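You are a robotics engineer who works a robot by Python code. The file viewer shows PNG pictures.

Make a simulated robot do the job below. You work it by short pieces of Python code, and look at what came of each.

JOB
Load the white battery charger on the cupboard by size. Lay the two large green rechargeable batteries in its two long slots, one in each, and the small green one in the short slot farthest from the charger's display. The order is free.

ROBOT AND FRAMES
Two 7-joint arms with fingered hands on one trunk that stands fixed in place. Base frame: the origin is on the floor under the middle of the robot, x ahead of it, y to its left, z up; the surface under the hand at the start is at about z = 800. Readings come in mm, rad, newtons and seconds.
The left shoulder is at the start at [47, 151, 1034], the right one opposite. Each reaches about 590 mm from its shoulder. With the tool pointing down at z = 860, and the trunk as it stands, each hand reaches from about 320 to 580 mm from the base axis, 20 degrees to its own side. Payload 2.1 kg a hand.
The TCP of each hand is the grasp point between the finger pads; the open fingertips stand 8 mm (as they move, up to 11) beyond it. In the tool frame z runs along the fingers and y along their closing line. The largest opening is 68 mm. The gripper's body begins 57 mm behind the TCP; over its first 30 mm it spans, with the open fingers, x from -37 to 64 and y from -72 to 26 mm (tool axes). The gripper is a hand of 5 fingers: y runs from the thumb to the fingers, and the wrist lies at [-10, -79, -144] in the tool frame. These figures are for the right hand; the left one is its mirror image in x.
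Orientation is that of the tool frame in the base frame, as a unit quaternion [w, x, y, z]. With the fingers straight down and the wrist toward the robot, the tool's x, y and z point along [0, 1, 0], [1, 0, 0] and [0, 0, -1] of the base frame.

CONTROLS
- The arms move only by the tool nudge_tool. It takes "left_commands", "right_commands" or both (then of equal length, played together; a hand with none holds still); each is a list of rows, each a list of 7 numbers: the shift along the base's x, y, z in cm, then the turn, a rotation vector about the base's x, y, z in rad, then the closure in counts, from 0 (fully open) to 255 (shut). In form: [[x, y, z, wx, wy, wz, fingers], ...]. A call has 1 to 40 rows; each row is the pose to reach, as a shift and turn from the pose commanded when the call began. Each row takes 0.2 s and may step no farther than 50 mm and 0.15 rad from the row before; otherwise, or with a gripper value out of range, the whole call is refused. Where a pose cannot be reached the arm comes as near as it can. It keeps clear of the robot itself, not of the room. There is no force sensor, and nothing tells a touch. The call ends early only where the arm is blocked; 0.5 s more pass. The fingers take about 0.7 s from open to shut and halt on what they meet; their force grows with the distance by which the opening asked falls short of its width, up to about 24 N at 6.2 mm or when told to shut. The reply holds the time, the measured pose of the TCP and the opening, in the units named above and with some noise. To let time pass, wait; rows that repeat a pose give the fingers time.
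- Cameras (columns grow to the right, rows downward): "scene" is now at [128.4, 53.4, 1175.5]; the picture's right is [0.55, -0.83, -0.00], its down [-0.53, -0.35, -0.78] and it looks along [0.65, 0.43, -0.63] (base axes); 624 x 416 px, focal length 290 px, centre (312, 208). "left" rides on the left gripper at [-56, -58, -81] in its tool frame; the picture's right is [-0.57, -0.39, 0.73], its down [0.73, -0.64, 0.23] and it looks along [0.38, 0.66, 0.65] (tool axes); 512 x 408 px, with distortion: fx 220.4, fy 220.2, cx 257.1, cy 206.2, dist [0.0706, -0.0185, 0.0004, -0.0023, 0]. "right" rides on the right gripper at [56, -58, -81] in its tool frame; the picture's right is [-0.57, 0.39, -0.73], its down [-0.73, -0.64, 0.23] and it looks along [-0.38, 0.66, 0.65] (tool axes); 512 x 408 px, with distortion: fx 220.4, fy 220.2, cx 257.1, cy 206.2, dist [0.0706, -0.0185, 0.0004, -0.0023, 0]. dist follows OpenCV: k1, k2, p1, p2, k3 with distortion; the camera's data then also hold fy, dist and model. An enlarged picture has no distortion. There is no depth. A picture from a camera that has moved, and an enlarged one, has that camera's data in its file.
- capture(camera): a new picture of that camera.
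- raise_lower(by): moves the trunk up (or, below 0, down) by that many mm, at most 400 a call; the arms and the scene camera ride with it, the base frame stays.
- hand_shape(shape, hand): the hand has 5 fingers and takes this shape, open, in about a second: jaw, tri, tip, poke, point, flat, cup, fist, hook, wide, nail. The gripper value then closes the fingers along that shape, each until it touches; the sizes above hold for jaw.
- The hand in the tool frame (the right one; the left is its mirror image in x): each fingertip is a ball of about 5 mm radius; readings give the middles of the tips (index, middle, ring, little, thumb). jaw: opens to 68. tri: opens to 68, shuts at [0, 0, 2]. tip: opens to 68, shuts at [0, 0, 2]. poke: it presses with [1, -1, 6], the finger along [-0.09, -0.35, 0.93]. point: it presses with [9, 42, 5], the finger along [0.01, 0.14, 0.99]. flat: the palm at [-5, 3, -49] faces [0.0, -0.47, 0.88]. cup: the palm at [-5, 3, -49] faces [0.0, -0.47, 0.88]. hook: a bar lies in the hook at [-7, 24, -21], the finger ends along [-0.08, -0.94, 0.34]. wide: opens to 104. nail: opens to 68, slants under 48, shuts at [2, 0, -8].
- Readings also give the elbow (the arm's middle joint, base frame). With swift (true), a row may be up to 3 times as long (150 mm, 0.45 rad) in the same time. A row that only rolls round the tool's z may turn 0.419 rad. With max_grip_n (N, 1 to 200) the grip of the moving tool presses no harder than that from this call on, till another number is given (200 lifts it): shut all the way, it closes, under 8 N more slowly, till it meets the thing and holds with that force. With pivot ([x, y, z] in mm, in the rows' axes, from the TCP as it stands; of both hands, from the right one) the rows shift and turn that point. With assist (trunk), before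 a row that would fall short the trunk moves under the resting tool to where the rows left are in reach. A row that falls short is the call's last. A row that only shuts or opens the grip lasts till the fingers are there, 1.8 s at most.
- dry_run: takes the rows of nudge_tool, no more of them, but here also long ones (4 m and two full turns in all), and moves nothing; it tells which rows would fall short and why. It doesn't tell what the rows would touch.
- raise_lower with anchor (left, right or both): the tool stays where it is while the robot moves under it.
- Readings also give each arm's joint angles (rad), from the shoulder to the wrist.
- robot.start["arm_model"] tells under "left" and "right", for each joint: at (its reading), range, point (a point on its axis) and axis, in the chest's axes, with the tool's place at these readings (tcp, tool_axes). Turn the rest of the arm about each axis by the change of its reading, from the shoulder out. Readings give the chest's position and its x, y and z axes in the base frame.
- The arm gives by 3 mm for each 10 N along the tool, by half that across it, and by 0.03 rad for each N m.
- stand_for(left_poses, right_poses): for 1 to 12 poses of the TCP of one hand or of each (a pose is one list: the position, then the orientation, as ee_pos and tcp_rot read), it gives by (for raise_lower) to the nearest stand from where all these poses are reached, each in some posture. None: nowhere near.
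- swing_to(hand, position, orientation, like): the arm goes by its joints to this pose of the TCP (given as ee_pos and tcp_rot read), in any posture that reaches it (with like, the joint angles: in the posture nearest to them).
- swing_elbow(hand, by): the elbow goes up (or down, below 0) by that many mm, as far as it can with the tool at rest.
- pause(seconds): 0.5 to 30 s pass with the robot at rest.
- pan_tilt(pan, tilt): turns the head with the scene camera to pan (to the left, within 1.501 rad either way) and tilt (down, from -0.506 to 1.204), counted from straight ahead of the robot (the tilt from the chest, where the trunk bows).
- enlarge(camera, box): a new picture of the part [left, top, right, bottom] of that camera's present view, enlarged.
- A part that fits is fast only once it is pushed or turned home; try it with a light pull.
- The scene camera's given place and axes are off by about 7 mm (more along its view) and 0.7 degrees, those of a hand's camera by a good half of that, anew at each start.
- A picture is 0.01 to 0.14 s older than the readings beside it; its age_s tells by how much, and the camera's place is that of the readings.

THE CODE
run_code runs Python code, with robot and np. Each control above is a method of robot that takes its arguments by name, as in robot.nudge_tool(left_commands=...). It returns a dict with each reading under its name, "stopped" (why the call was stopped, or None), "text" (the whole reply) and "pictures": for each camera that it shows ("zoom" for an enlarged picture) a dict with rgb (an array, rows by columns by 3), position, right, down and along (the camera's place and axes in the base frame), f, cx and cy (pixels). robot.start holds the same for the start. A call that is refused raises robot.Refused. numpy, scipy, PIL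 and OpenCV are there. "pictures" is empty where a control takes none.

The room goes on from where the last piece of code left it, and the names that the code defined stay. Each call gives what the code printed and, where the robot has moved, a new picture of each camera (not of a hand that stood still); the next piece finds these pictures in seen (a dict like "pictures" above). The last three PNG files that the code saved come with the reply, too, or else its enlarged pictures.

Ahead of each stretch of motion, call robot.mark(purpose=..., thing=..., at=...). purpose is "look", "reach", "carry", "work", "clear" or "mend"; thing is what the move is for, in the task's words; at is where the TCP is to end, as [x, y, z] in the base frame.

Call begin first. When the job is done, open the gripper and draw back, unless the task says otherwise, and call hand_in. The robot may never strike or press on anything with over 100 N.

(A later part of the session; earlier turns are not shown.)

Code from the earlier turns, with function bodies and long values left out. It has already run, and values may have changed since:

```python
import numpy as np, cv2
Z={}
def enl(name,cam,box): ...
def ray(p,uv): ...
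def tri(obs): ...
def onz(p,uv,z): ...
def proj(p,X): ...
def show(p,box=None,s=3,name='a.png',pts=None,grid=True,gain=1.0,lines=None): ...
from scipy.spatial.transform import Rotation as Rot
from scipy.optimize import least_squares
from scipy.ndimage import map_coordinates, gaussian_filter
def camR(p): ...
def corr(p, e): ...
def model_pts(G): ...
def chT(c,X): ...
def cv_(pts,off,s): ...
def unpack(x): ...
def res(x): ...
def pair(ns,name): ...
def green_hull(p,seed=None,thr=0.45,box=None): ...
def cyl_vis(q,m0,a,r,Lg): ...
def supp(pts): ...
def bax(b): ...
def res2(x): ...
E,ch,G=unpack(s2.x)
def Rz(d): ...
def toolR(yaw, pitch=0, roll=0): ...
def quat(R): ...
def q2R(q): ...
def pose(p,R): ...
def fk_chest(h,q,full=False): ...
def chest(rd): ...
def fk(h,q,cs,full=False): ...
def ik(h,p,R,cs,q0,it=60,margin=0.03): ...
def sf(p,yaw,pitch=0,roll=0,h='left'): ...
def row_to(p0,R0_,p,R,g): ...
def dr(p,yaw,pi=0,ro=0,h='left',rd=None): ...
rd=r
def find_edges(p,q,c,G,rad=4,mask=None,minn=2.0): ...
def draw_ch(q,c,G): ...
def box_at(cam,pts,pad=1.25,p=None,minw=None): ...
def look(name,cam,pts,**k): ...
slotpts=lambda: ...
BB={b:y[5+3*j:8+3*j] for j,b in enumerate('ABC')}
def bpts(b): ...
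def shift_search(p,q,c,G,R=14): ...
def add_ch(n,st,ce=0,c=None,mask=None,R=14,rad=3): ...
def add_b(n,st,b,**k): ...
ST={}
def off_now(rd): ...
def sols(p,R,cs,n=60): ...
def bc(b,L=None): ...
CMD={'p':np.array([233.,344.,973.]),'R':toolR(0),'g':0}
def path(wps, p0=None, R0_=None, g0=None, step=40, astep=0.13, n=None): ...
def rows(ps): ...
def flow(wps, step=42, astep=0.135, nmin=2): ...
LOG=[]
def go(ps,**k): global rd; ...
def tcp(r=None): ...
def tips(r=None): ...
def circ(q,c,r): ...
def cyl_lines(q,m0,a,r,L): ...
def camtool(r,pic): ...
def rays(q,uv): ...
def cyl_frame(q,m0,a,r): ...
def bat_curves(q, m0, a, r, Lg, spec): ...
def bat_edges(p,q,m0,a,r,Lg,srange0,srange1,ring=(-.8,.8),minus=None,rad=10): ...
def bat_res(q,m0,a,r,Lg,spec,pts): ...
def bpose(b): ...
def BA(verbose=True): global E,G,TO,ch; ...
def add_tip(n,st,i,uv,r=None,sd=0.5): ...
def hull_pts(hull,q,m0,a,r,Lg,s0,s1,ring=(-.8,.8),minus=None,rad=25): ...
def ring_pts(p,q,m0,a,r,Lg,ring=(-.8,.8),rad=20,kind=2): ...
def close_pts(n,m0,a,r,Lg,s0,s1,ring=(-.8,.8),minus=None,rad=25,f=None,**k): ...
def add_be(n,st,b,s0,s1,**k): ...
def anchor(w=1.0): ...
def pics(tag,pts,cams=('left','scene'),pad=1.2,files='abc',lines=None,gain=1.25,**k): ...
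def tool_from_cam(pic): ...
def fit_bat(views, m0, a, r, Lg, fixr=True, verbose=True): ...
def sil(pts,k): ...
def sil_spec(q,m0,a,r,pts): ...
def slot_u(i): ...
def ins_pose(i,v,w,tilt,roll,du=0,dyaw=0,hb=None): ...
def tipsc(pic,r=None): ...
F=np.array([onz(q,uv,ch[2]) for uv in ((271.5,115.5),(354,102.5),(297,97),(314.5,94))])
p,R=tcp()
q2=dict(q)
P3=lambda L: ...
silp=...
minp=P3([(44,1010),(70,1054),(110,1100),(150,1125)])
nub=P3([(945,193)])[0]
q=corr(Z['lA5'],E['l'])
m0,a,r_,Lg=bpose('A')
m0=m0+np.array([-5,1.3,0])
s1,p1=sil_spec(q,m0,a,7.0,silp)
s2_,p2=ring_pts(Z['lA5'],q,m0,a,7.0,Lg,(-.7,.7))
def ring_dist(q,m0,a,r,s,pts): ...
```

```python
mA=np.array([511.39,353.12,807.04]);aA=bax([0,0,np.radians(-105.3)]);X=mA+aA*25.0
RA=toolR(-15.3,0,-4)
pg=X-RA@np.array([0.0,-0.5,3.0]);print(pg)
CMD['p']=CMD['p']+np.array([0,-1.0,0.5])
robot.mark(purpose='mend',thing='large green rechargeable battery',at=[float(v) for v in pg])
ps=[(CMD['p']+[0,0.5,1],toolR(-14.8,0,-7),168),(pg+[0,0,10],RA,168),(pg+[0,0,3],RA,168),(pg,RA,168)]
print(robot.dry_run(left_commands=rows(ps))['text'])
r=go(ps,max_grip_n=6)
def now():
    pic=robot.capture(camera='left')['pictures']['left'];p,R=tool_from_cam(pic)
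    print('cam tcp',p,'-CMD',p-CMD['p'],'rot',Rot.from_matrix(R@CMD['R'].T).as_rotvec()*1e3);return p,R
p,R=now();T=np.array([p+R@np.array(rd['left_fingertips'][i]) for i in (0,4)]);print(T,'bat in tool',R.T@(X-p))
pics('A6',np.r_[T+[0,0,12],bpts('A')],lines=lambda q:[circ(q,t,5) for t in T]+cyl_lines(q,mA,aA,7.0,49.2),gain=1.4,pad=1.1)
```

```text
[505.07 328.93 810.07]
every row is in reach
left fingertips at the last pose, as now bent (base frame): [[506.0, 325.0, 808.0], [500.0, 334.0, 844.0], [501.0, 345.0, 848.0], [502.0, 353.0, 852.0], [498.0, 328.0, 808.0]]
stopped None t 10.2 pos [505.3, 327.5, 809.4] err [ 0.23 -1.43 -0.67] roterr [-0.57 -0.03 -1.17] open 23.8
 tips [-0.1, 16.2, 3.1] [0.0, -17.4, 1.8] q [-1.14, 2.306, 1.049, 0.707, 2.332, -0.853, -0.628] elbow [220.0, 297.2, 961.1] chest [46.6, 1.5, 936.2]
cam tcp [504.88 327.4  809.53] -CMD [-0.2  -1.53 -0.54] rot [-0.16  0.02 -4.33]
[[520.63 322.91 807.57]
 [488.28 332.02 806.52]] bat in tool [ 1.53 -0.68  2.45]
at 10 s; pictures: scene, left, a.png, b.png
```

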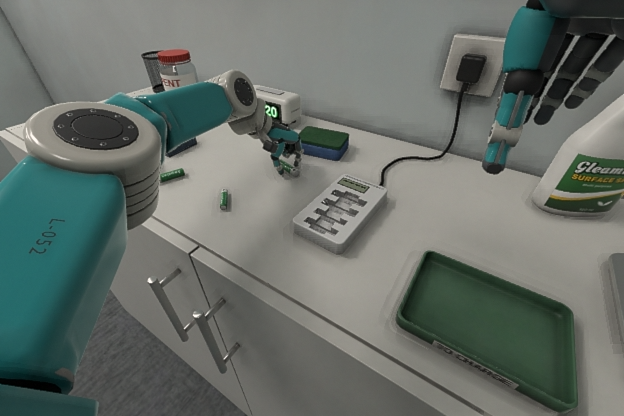

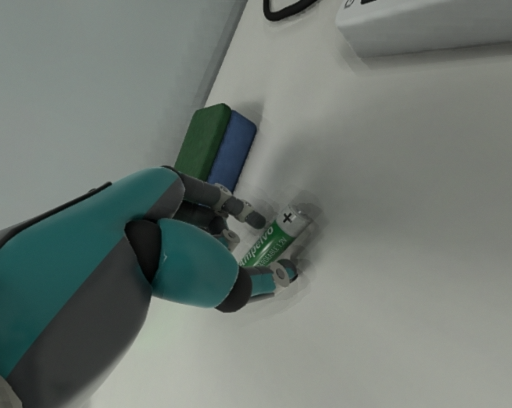

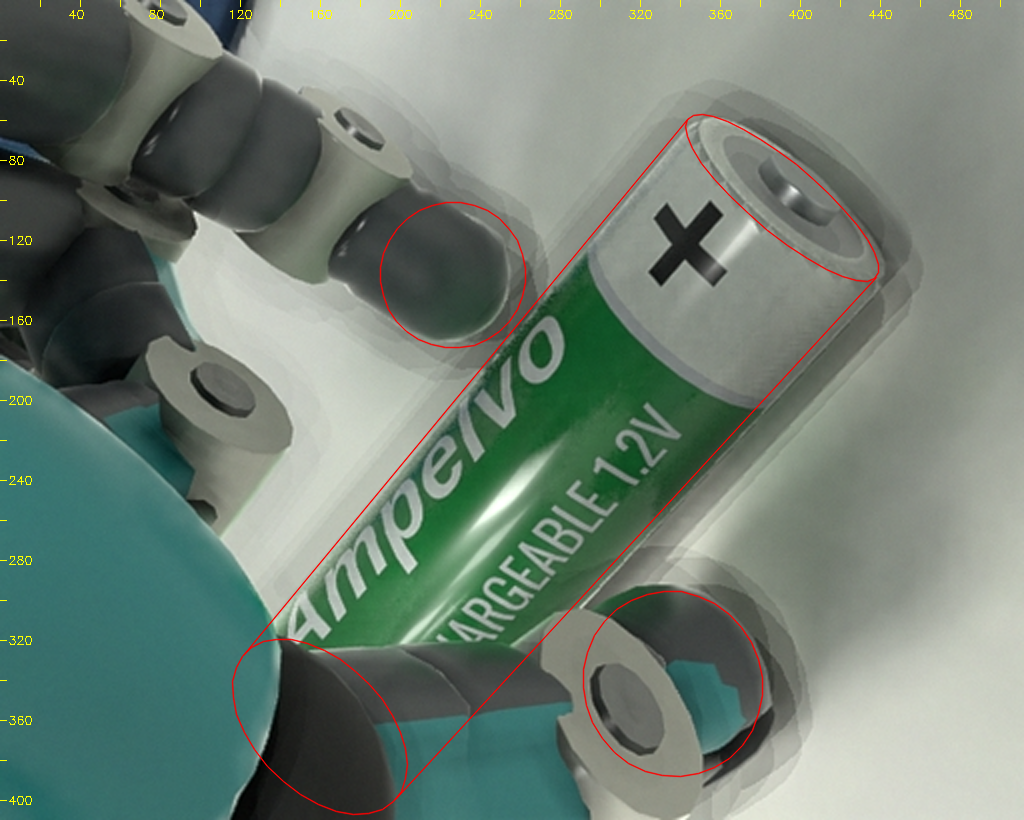

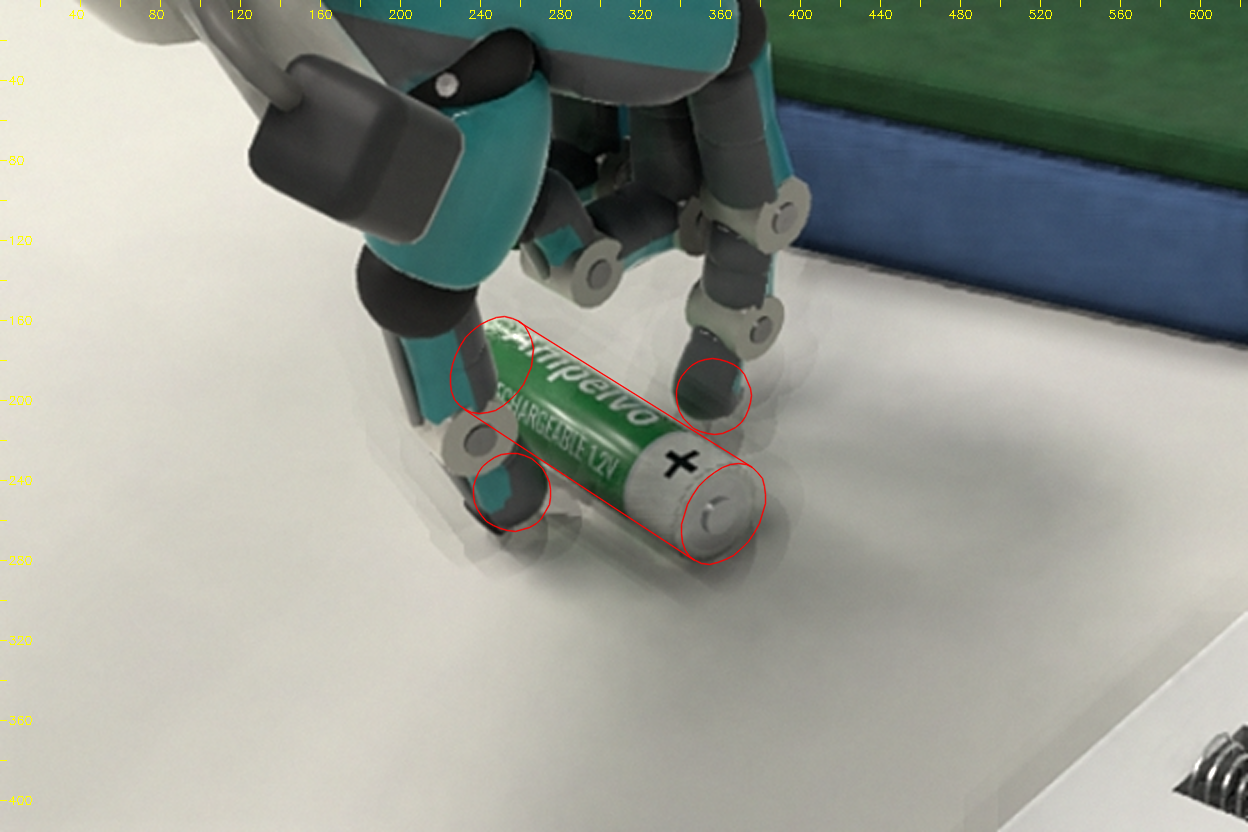

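```python
r=go([(CMD['p'],CMD['R'],255)],max_grip_n=6)
p,R=now();T=np.array([p+R@np.array(rd['left_fingertips'][i]) for i in (0,4)]);print(T,'bat in tool',R.T@(X-p))
pics('A7',np.r_[T+[0,0,12],bpts('A')],lines=lambda q:[circ(q,t,5) for t in T]+cyl_lines(q,mA,aA,7.0,49.2),gain=1.4,pad=1.1)
```

```text
stopped None t 11.5 pos [505.4, 327.5, 809.4] err [ 0.33 -1.43 -0.67] roterr [-0.57 -0.03 -1.17] open 10.0
 tips [-0.1, 8.7, 3.0] [-0.4, -9.9, 2.0] q [-1.14, 2.306, 1.049, 0.707, 2.332, -0.853, -0.628] elbow [220.0, 297.2, 961.1] chest [46.6, 1.5, 936.2]
cam tcp [504.9  327.3  809.65] -CMD [-0.18 -1.62 -0.42] rot [-0.27 -0.3  -4.15]
[[513.43 324.83 807.27]
 [495.41 329.53 806.96]] bat in tool [ 1.61 -0.74  2.57]
at 11 s; pictures: scene, left, a.png, b.png
```

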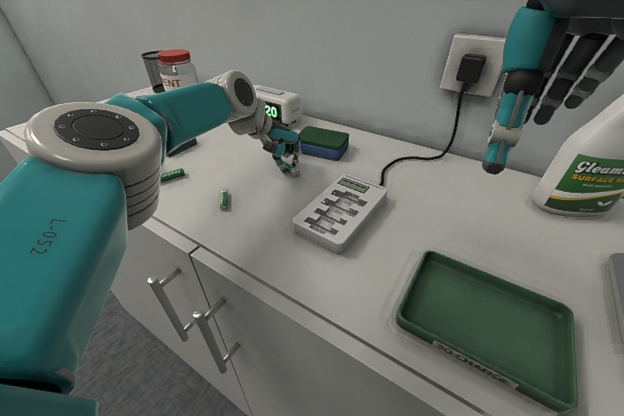

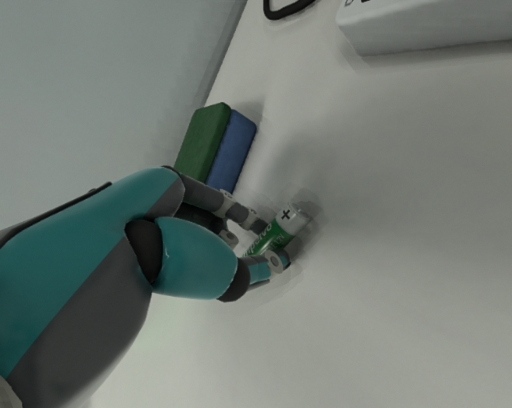

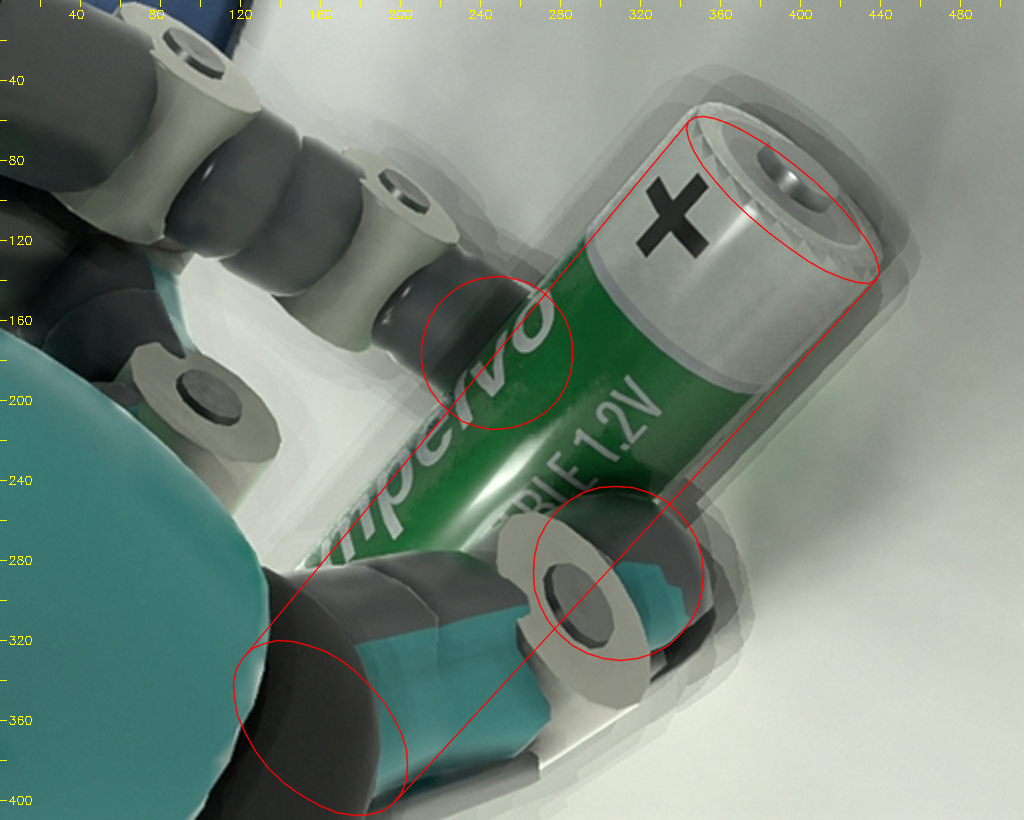

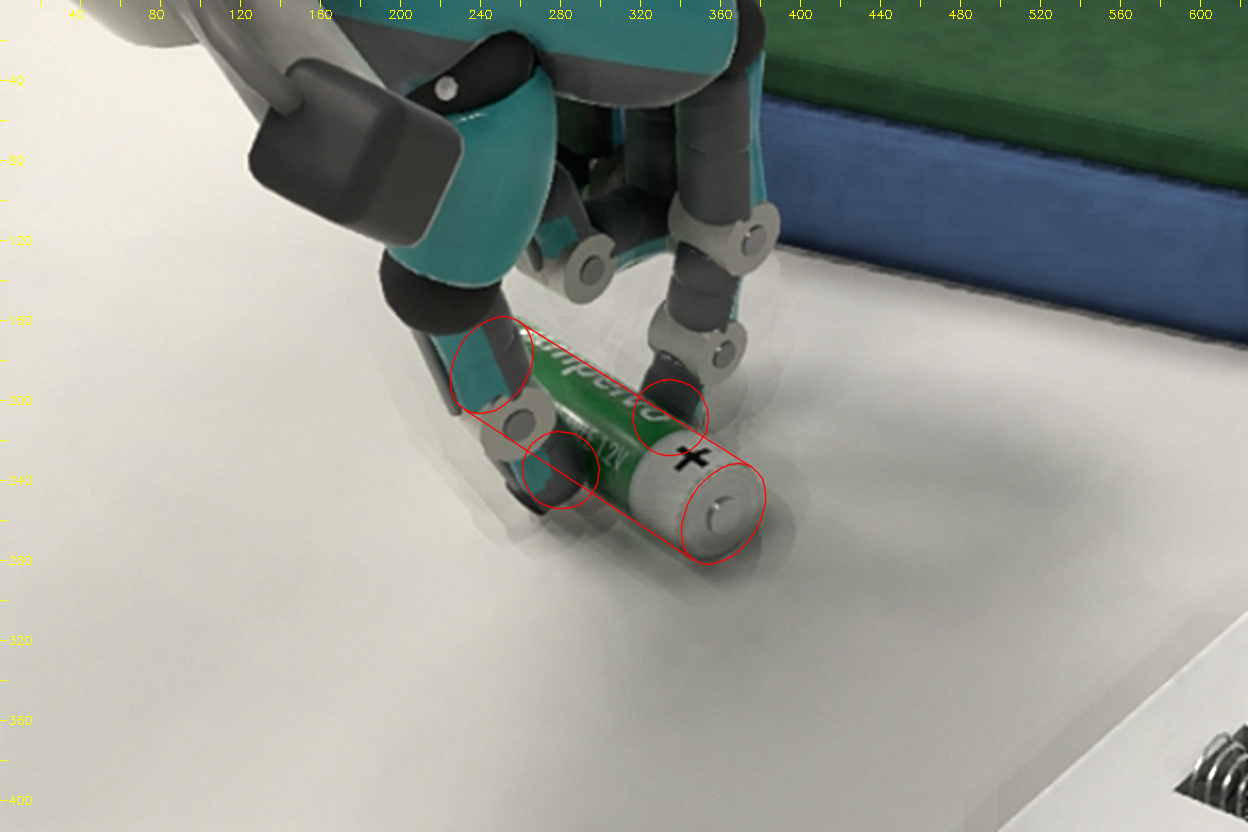

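```python
CMD['p']=CMD['p']+np.array([0,-1.2,-0.4])
robot.mark(purpose='carry',thing='large green rechargeable battery',at=[464.,187.,826.])
p0=CMD['p'].copy()
r=go([(p0+[-0.5,0,4],RA,255),(p0+[-1.5,0,11],RA,255)])
p,R=now();T=np.array([p+R@np.array(rd['left_fingertips'][i]) for i in (0,4)])
HB=dict(m=np.array([26.3,-0.6,2.5]),a=np.array([-1.,0,0]))
def held(p,R): return p+R@HB['m'],R@HB['a']
m,a=held(p,R)
pics('A8',np.r_[T+[0,0,12],[m-a*8,m+a*58]],lines=lambda q:[circ(q,t,5) for t in T]+cyl_lines(q,m,a,7.0,49.2),gain=1.4,pad=1.1)
```

```text
stopped None t 12.4 pos [502.5, 328.0, 821.3] err [-1.07  0.27  0.63] roterr [-0.57 -0.03 -1.17] open 9.3
 tips [-2.0, 2.8, 1.2] [-1.2, -3.9, 0.2] q [-1.1, 2.3, 1.04, 0.717, 2.318, -0.88, -0.609] elbow [218.0, 298.2, 965.6] chest [46.4, 1.5, 936.2]
cam tcp [501.72 328.86 823.15] -CMD [-1.85  1.13  2.49] rot [ 0.61 -1.2  -2.96]
at 13 s; pictures: scene, left, a.png, b.png
```

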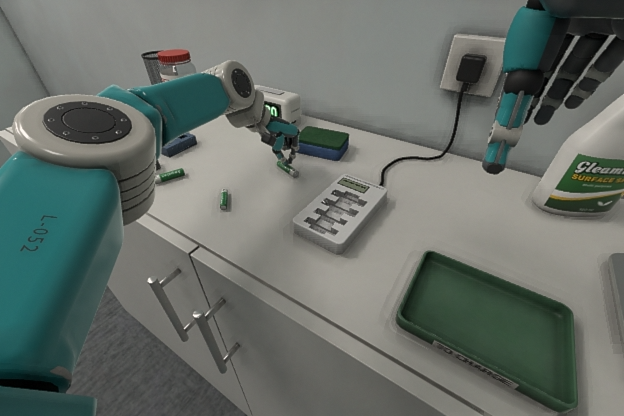

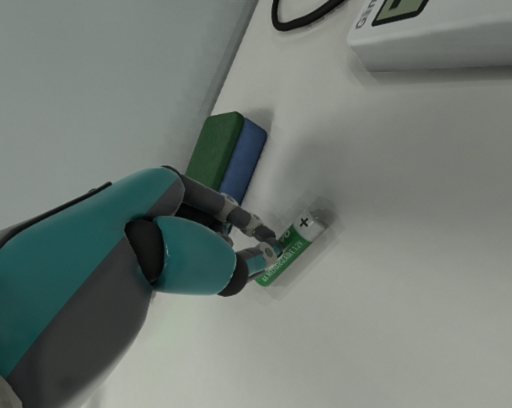

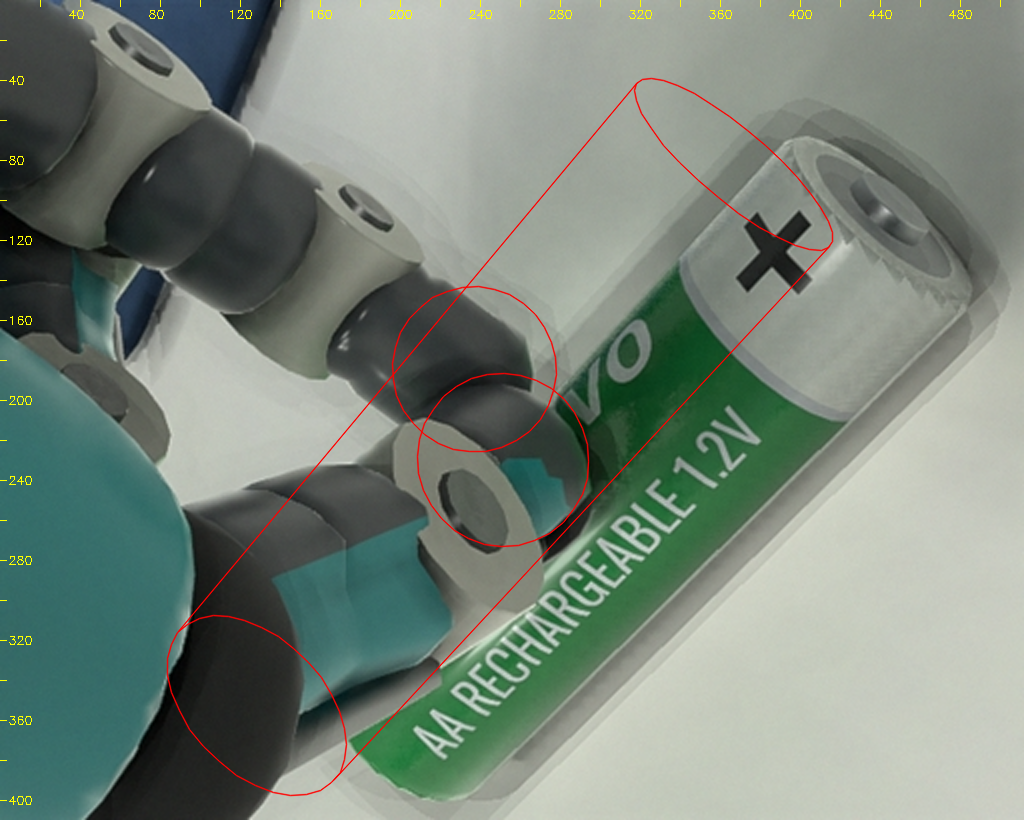

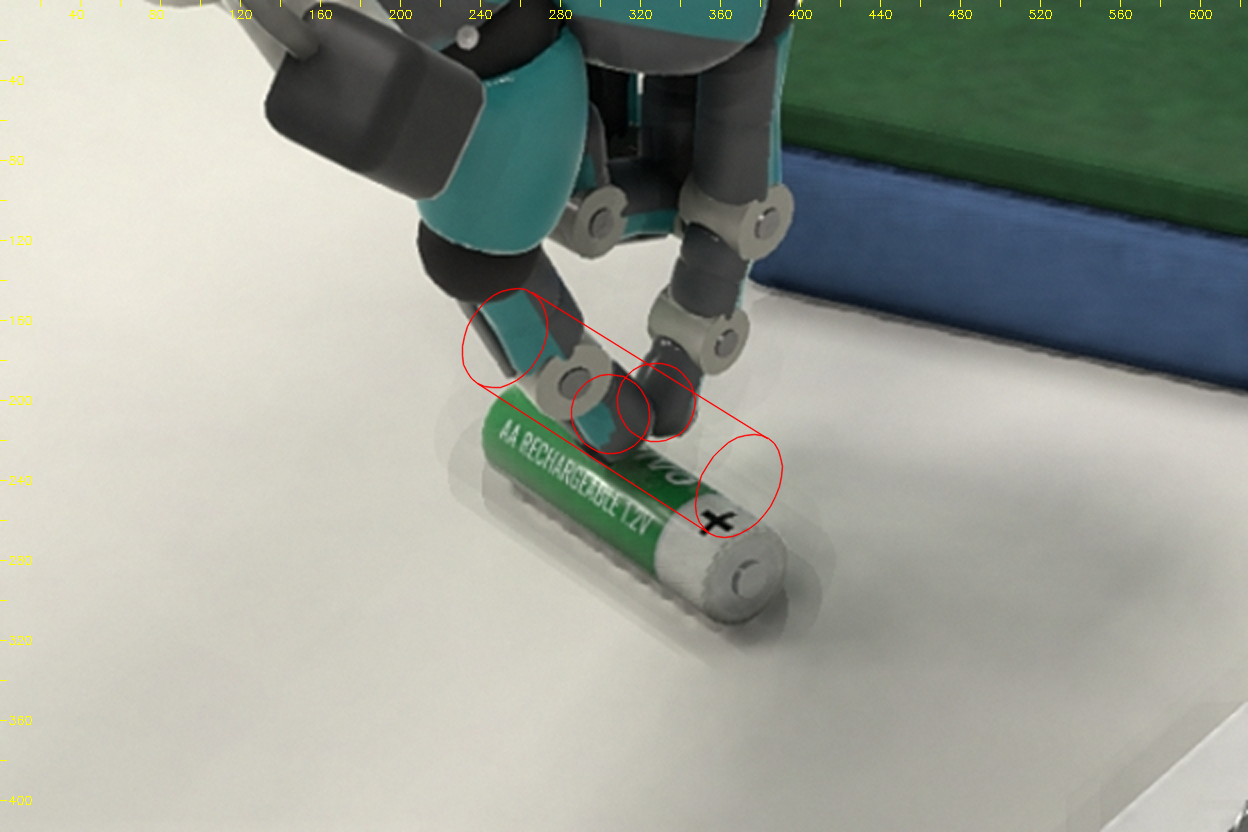

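```python
rd=robot.pause(seconds=0.5);print(rd['text'][:330])
p,R=now();T=np.array([p+R@np.array(rd['left_fingertips'][i]) for i in (0,4)]);print(T)
pics('A9',np.r_[T+[0,0,12],T-[0,0,8]],lines=lambda q:[circ(q,t,5) for t in T],gain=1.7,pad=1.6,minw=48)
show(Z['lA7'],box=[160,100,400,360],s=4,name='c.png',gain=2.0)
```

```text
time: 13.2
left_ee_pos: [502.6, 328.0, 821.1]
left_tcp_rot: [0.028, 0.795, 0.606, 0.021]
left_opening: 0.1
left_shape: tip
left_fingertips: [[-1.0, 1.6, 2.8], [6.3, -3.2, -32.4], [16.0, -4.2, -37.7], [23.6, -5.3, -40.9], [-0.1, -2.7, 2.4]]
left_joint angles: [-1.1, 2.3, 1.04, 0.717, 2.318, -0.88, -0.609]
left_elbow: [218.0, 298.
cam tcp [501.62 328.98 823.17] -CMD [-1.95  1.25  2.5 ] rot [ 0.7  -1.32 -2.79]
[[503.09 327.54 820.48]
 [499.17 329.56 820.58]]
at 13 s; pictures: scene, left, a.png, b.png, c.png
```

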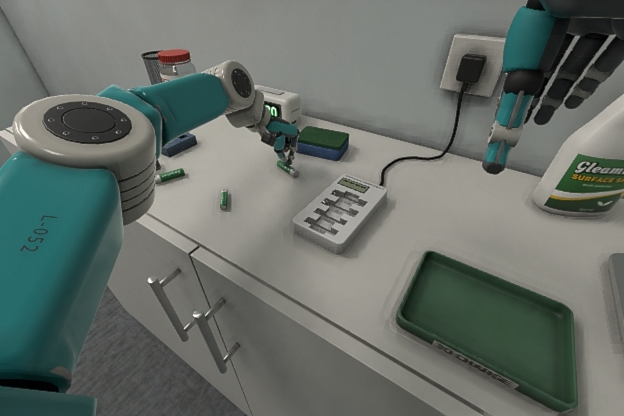

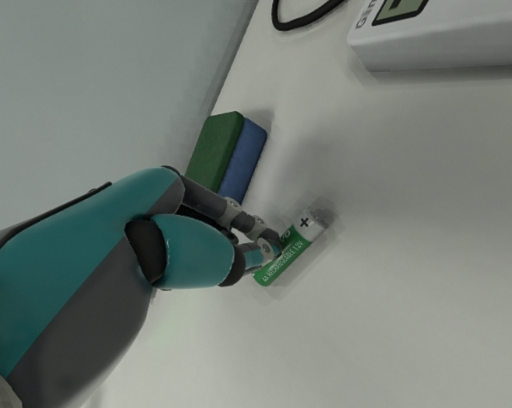

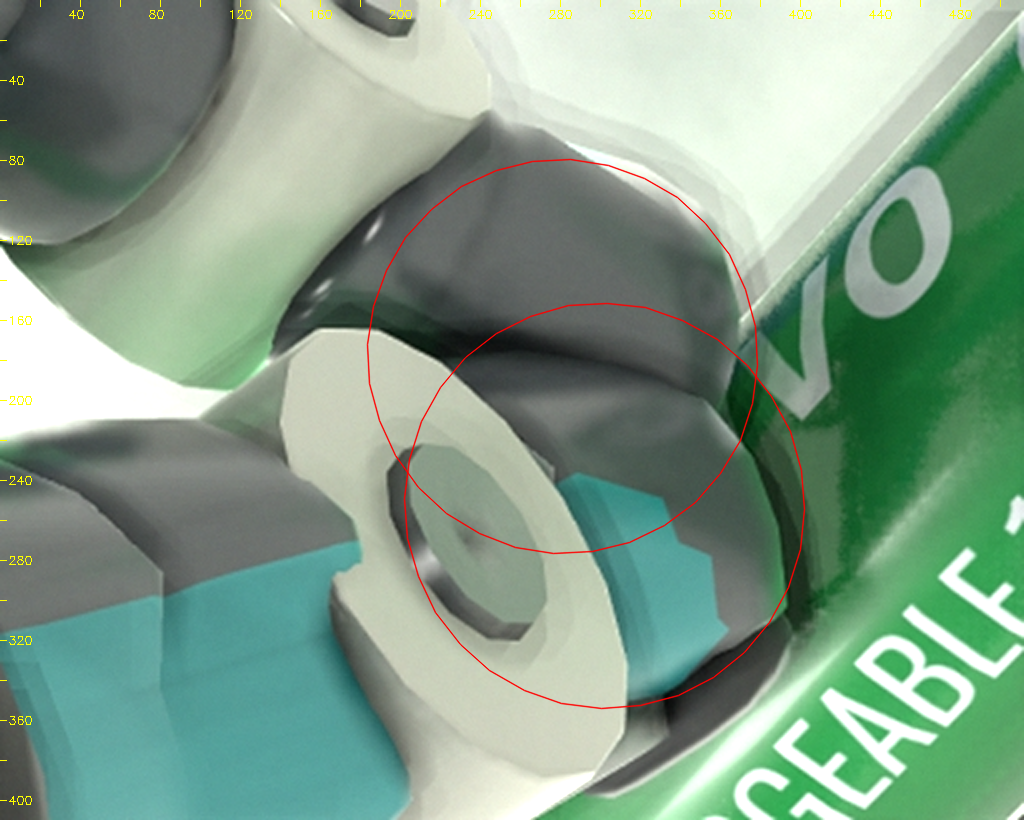

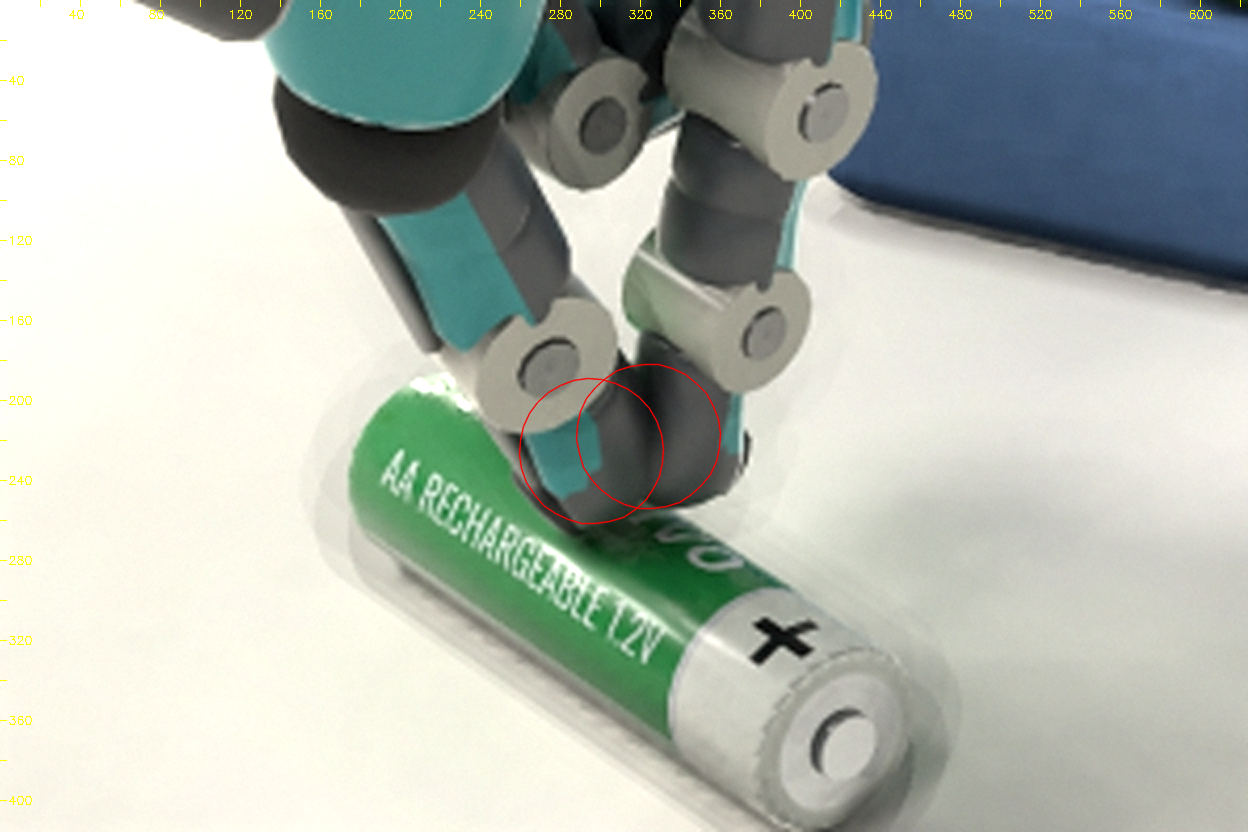

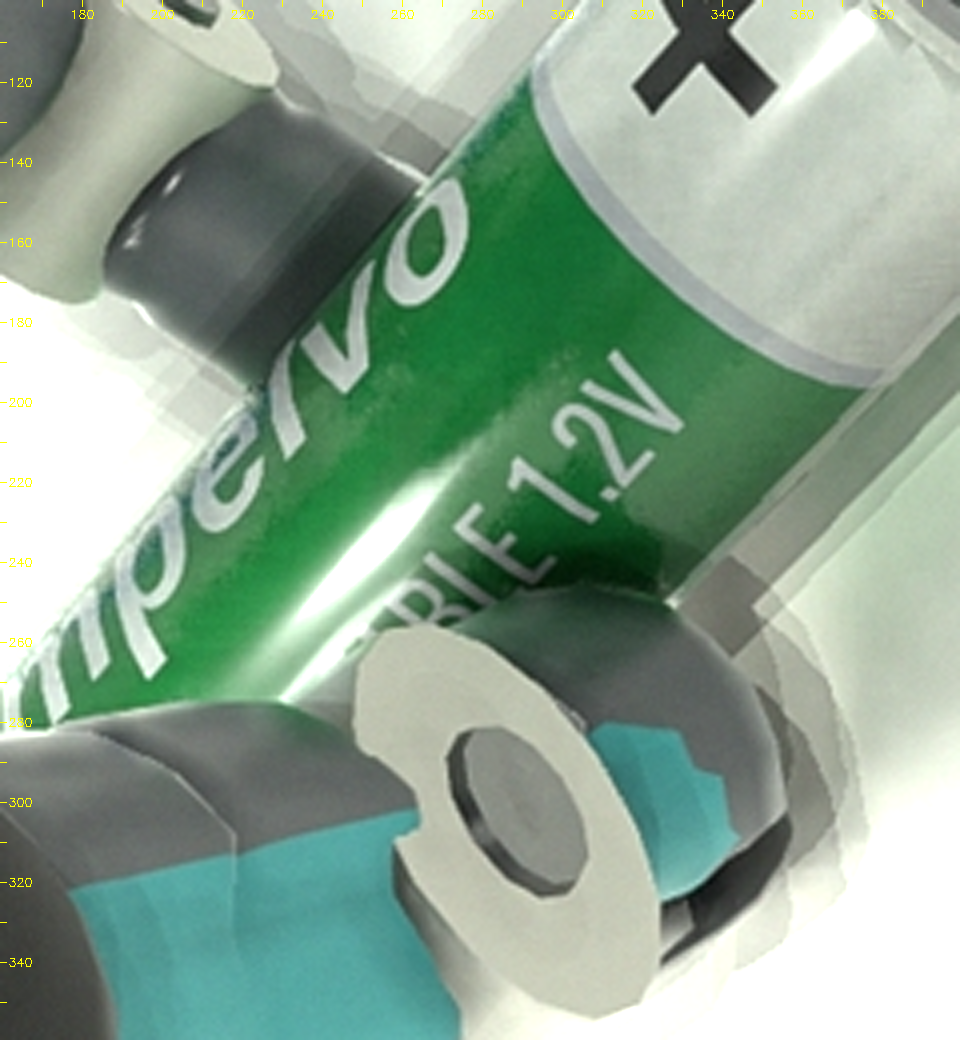

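```python
robot.mark(purpose='mend',thing='large green rechargeable battery',at=[505.,329.,803.])
rd=robot.hand_shape(shape='nail',hand='left');CMD['g']=0;print(rd['text'][:330])
p,R=now()
q=corr(Z['lch2'],E['l']+ST['l2'])
look('lch5','left',np.r_[F,chT(ch,[[70,38,0],[40,38,0]])],pad=1.5)
q=corr(Z['lch5'],E['l']);p_,R_=tcp();q2=dict(q);q2['position']=q['position']+(p_-tool_from_cam(Z['lch5'])[0])
print(proj(q,F),proj(q2,F))
pics('A10',np.array([mA-aA*8,mA+aA*58]),lines=lambda q:cyl_lines(q,mA,aA,7.0,49.2),gain=1.4,pad=1.15)
show(Z['lch5'],s=2,name='c.png',pts=proj(q,F)-.5)
```

```text
time: 14.3
left_ee_pos: [502.6, 328.0, 821.1]
left_tcp_rot: [0.028, 0.795, 0.606, 0.021]
left_opening: 67.8
left_shape: nail
left_fingertips: [[0.2, 36.2, 1.7], [6.3, -3.2, -32.4], [15.9, -4.8, -36.9], [24.3, -4.8, -41.7], [1.2, -37.3, -0.5]]
left_joint angles: [-1.1, 2.3, 1.04, 0.717, 2.318, -0.88, -0.609]
left_elbow: [218.0, 2
cam tcp [501.63 328.98 823.17] -CMD [-1.95  1.25  2.5 ] rot [ 0.71 -1.36 -2.79]
[[144.31 101.64]
 [322.89  61.59]
 [198.21  56.51]
 [236.01  47.43]] [[137.83  93.27]
 [319.27  51.05]
 [192.54  46.96]
 [230.93  37.4 ]]
at 14 s; pictures: scene, left, a.png, b.png, c.png
```

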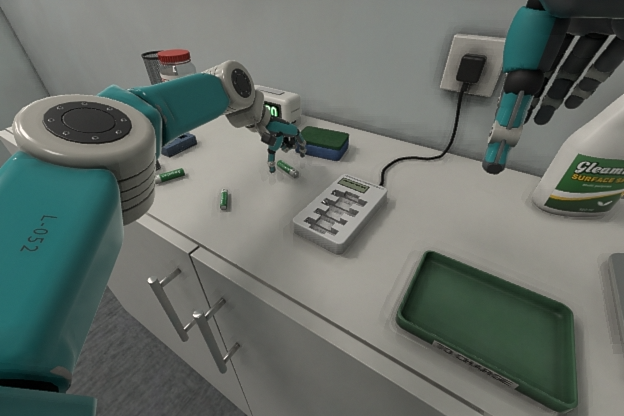

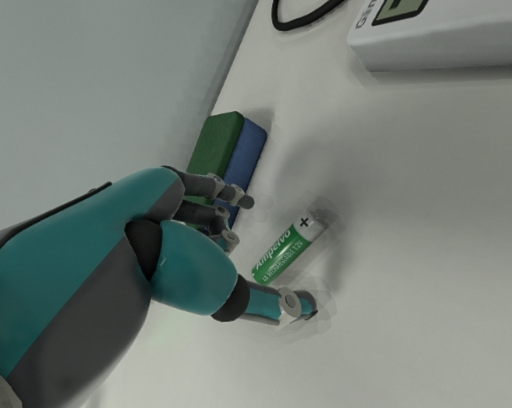

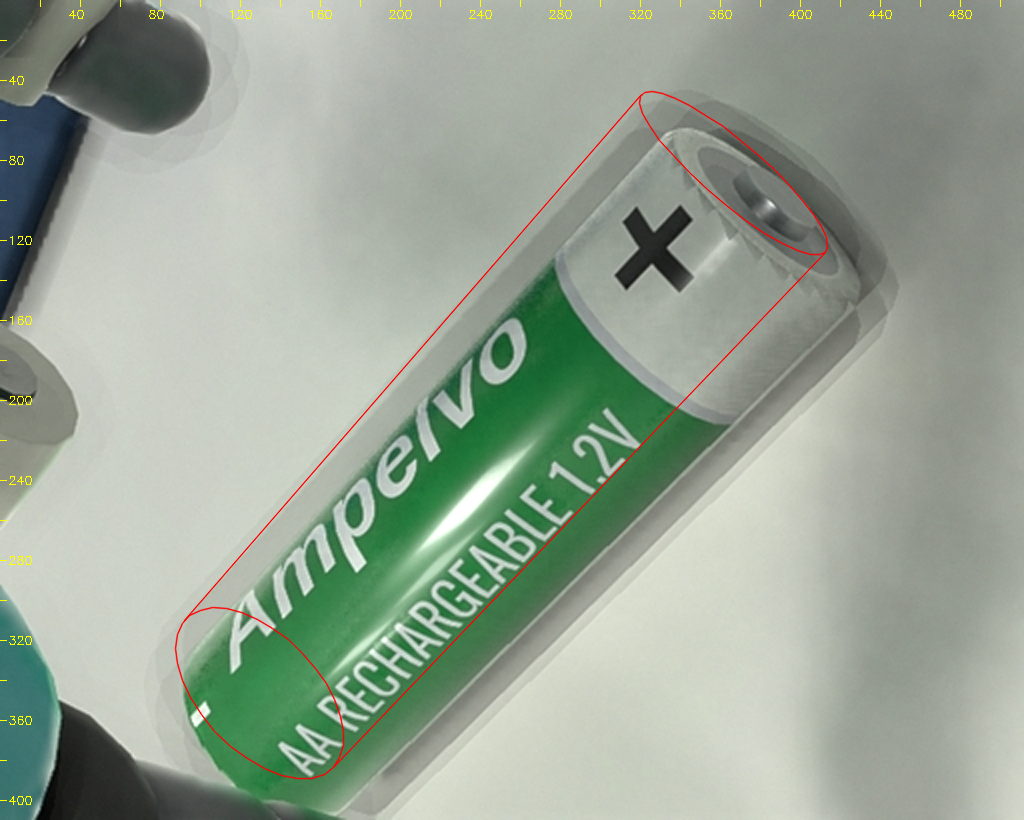

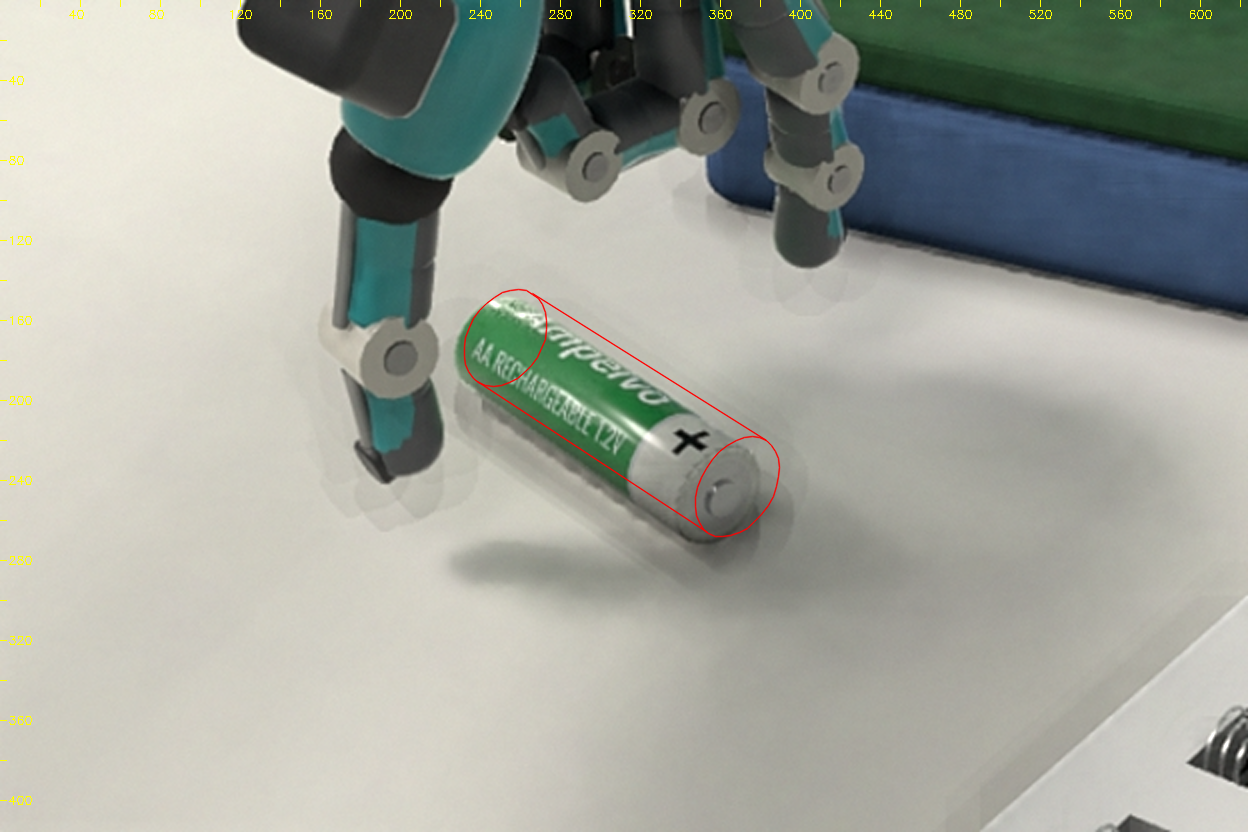

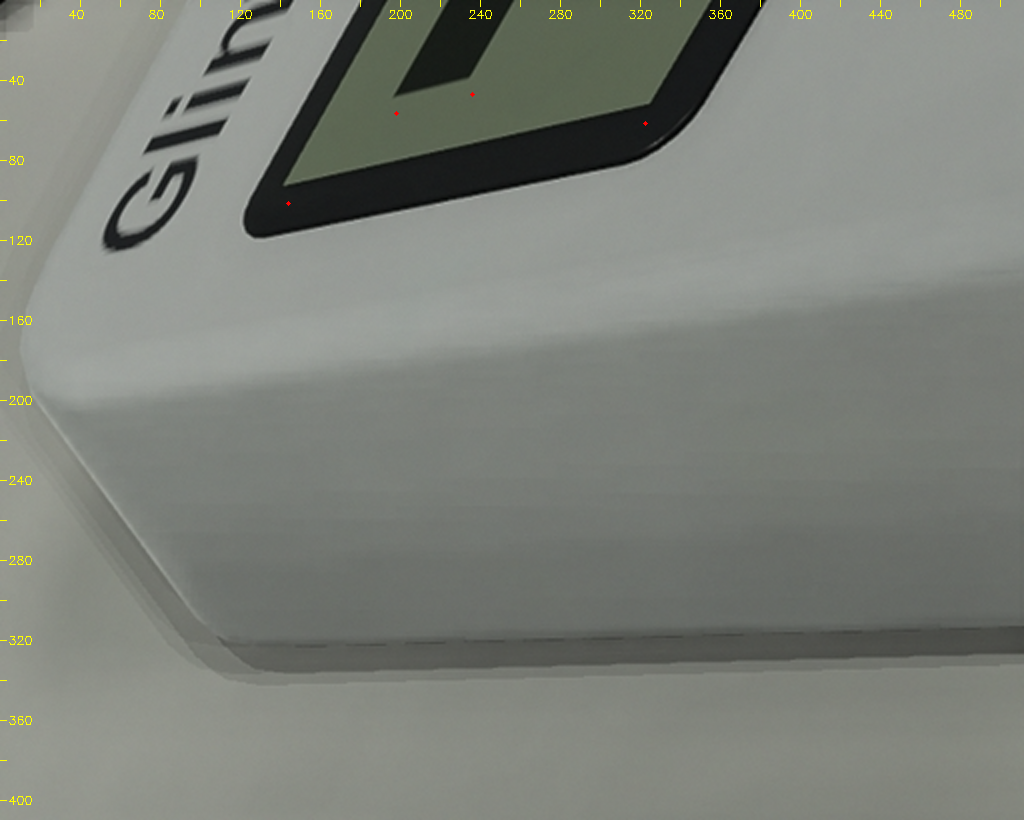

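```python
BS={'A':dict(r=7.0,Lg=39.42,L=50.45,Lb=49.2),'C':dict(r=5.15,Lg=35.0,L=44.5,Lb=43.5)}
def sil_auto(p,q,m0,a,r,ss,rad=7):
    # silhouettes by strongest colour step across the predicted outline
    im=gaussian_filter(p['rgb'].astype(np.float32),(0.7,0.7,0));spec=np.array([(k,s) for k in (0,1) for s in ss[k]],float);M,N=bat_curves(q,m0,a,r,30,spec);t_=np.arange(-rad,rad+.01,.25);keep=[];pts=[]
    for j,(m,n) in enumerate(zip(M,N)):
        if not(8<m[0]<im.shape[1]-8 and 8<m[1]<im.shape[0]-8): continue
        t=np.array([n[1],-n[0]]);P_=m+t_[:,None,None]*n+np.linspace(-6,6,9)[None,:,None]*t-.5
        pr=np.stack([map_coordinates(im[...,c],[P_[...,1],P_[...,0]],order=1).mean(1) for c in range(3)],1);d=np.linalg.norm(pr[4:]-pr[:-4],axis=1);k=d.argmax()
        if 0<k<len(d)-1: keep.append(j);pts.append(m+n*t_[k+2])
    return spec[keep],np.array(pts)
def fit_pick(n,kind,m0,a,sil,nub=None,minus=None,ring=(-.7,.7),flat=False,zfix=None,e=None,f=None,rad=20,prior=None):
    b=BS[kind];q=corr(Z[n],E[n[0]] if e is None else e);r=b['r']
    e1=np.cross(a,[0,0,1.]);e1/=np.linalg.norm(e1);e2=np.cross(e1,a);m,a2=m0,a
    def un(x):
        a2=a+x[3]*e1+(0 if flat else x[4])*e2;a2/=np.linalg.norm(a2);return m0+a*25+x[:3]-a2*25,a2
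    x=np.zeros(5)
    for it in range(2):
        s1,p1=sil_spec(q,m,a2,r,sil)
        if it and ring: s2,p2=ring_pts(Z[n],q,m,a2,r,b['Lg'],ring,rad);s1,p1=np.r_[s1,s2],np.r_[p1,p2]
        def F_(x):
            m,a2=un(x);o=[bat_res(q,m,a2,r,b['Lg'],s1,p1)/0.7,x[:3]/(8 if it else 4),x[3:]/0.2]
            if nub is not None:o.append((proj(q,m+a2*b['L'])[0]-nub)/0.8)
            if minus is not None:o.append(ring_dist(q,m,a2,r-0.1,0.35,np.array(minus))/0.8)
            if zfix is not None:o.append([((m+a2*25)[2]-zfix[0])/zfix[1]])
            if prior is not None:o.append(prior(m,a2))
            return np.concatenate(o)
        s=least_squares(F_,x,loss='soft_l1');x=s.x;m,a2=un(x)
    sd=np.sqrt(np.diag(np.linalg.inv(s.jac.T@s.jac)))
    print(n,'mid',m+a2*b['L']/2,'yaw',np.degrees(np.arctan2(a2[1],a2[0])).round(2),'tilt',np.degrees(np.arcsin(a2[2])).round(2),'res',np.abs(s.fun).max().round(1),'sd',sd[:3],np.degrees(sd[3:]))
    if f: show(Z[n],s=2,name=f,gain=1.4,lines=cyl_lines(q,m,a2,r,b['Lb']),pts=p1-.5)
    return m,a2
P2=lambda L:[((x+.5)/2,(y+.5)/2) for x,y in L]
mA,aA=fit_pick('lA10','A',mA+[-3,1,0],aA,P2([(666,135),(555,255),(400,426),(196,655),(858,304),(738,418),(560,593),(345,805)]),nub=P2([(781,193)])[0],minus=P2([(183,700),(200,748),(238,789)]),flat=True,f='a.png')
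p,R=tool_from_cam(Z['lA10']);print('in tool',R.T@(mA+aA*25-p))
```

```text
lA10 mid [500.72 329.84 808.46] yaw -106.51 tilt 0.0 res 5.0 sd [0.19 0.08 0.23] [ 0.15 11.46]
in tool [ 0.8  -2.14 14.6 ]
at 14 s; pictures: a.png
```

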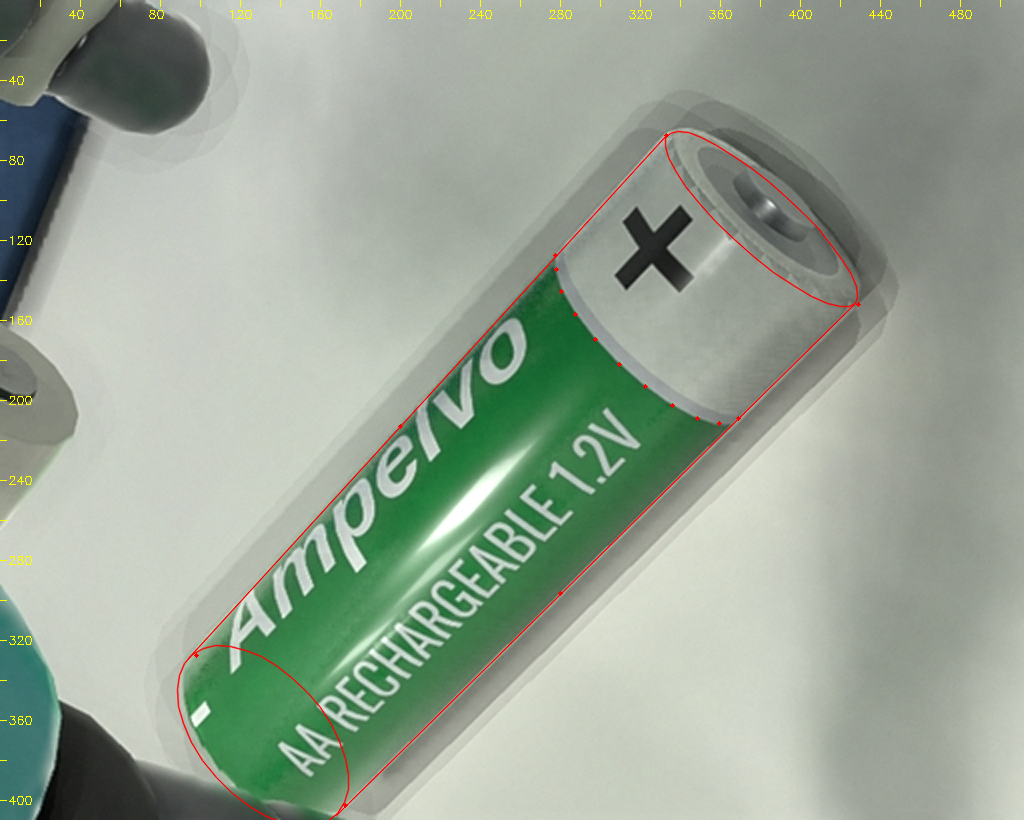

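```python
p,R=tool_from_cam(Z['lA10']);RA=toolR(-16.3,0,-4)
CMD['p']=0.5*(p+tcp()[0])
X=mA+aA*25+(CMD['p']-p)
tgt=X-RA@np.array([-1.0,-0.5,9.0]);print(X,tgt)
r=go([(CMD['p']+(tgt-CMD['p'])*0.5,RA,110),(tgt,RA,165),(tgt,RA,165)],max_grip_n=5)
p,R=now();T=np.array([p+R@np.array(rd['left_fingertips'][i]) for i in (0,4)]);print(T)
m=X-aA*25
pics('A11',np.r_[T+[0,0,18],[m-aA*8,m+aA*58]],lines=lambda q:[circ(q,t,5) for t in T]+cyl_lines(q,m,aA,7.0,49.2),gain=1.4,pad=1.15)
```

```text
[501.27 329.57 807.42] [501.42 330.56 816.43]
stopped None t 15.4 pos [501.8, 329.7, 816.8] err [ 0.38 -0.86  0.37] roterr [ 0.1  -0.22 -3.7 ] open 27.2
 tips [-1.0, 16.9, -7.3] [-0.4, -19.8, -7.2] q [-1.126, 2.299, 1.058, 0.696, 2.335, -0.887, -0.653] elbow [221.4, 298.6, 961.9] chest [46.6, 1.5, 936.2]
cam tcp [501.55 330.07 816.31] -CMD [ 0.12 -0.49 -0.12] rot [-2.25  0.6  -4.54]
[[516.94 324.47 824.78]
 [482.02 335.48 822.12]]
at 15 s; pictures: scene, left, a.png, b.png
```

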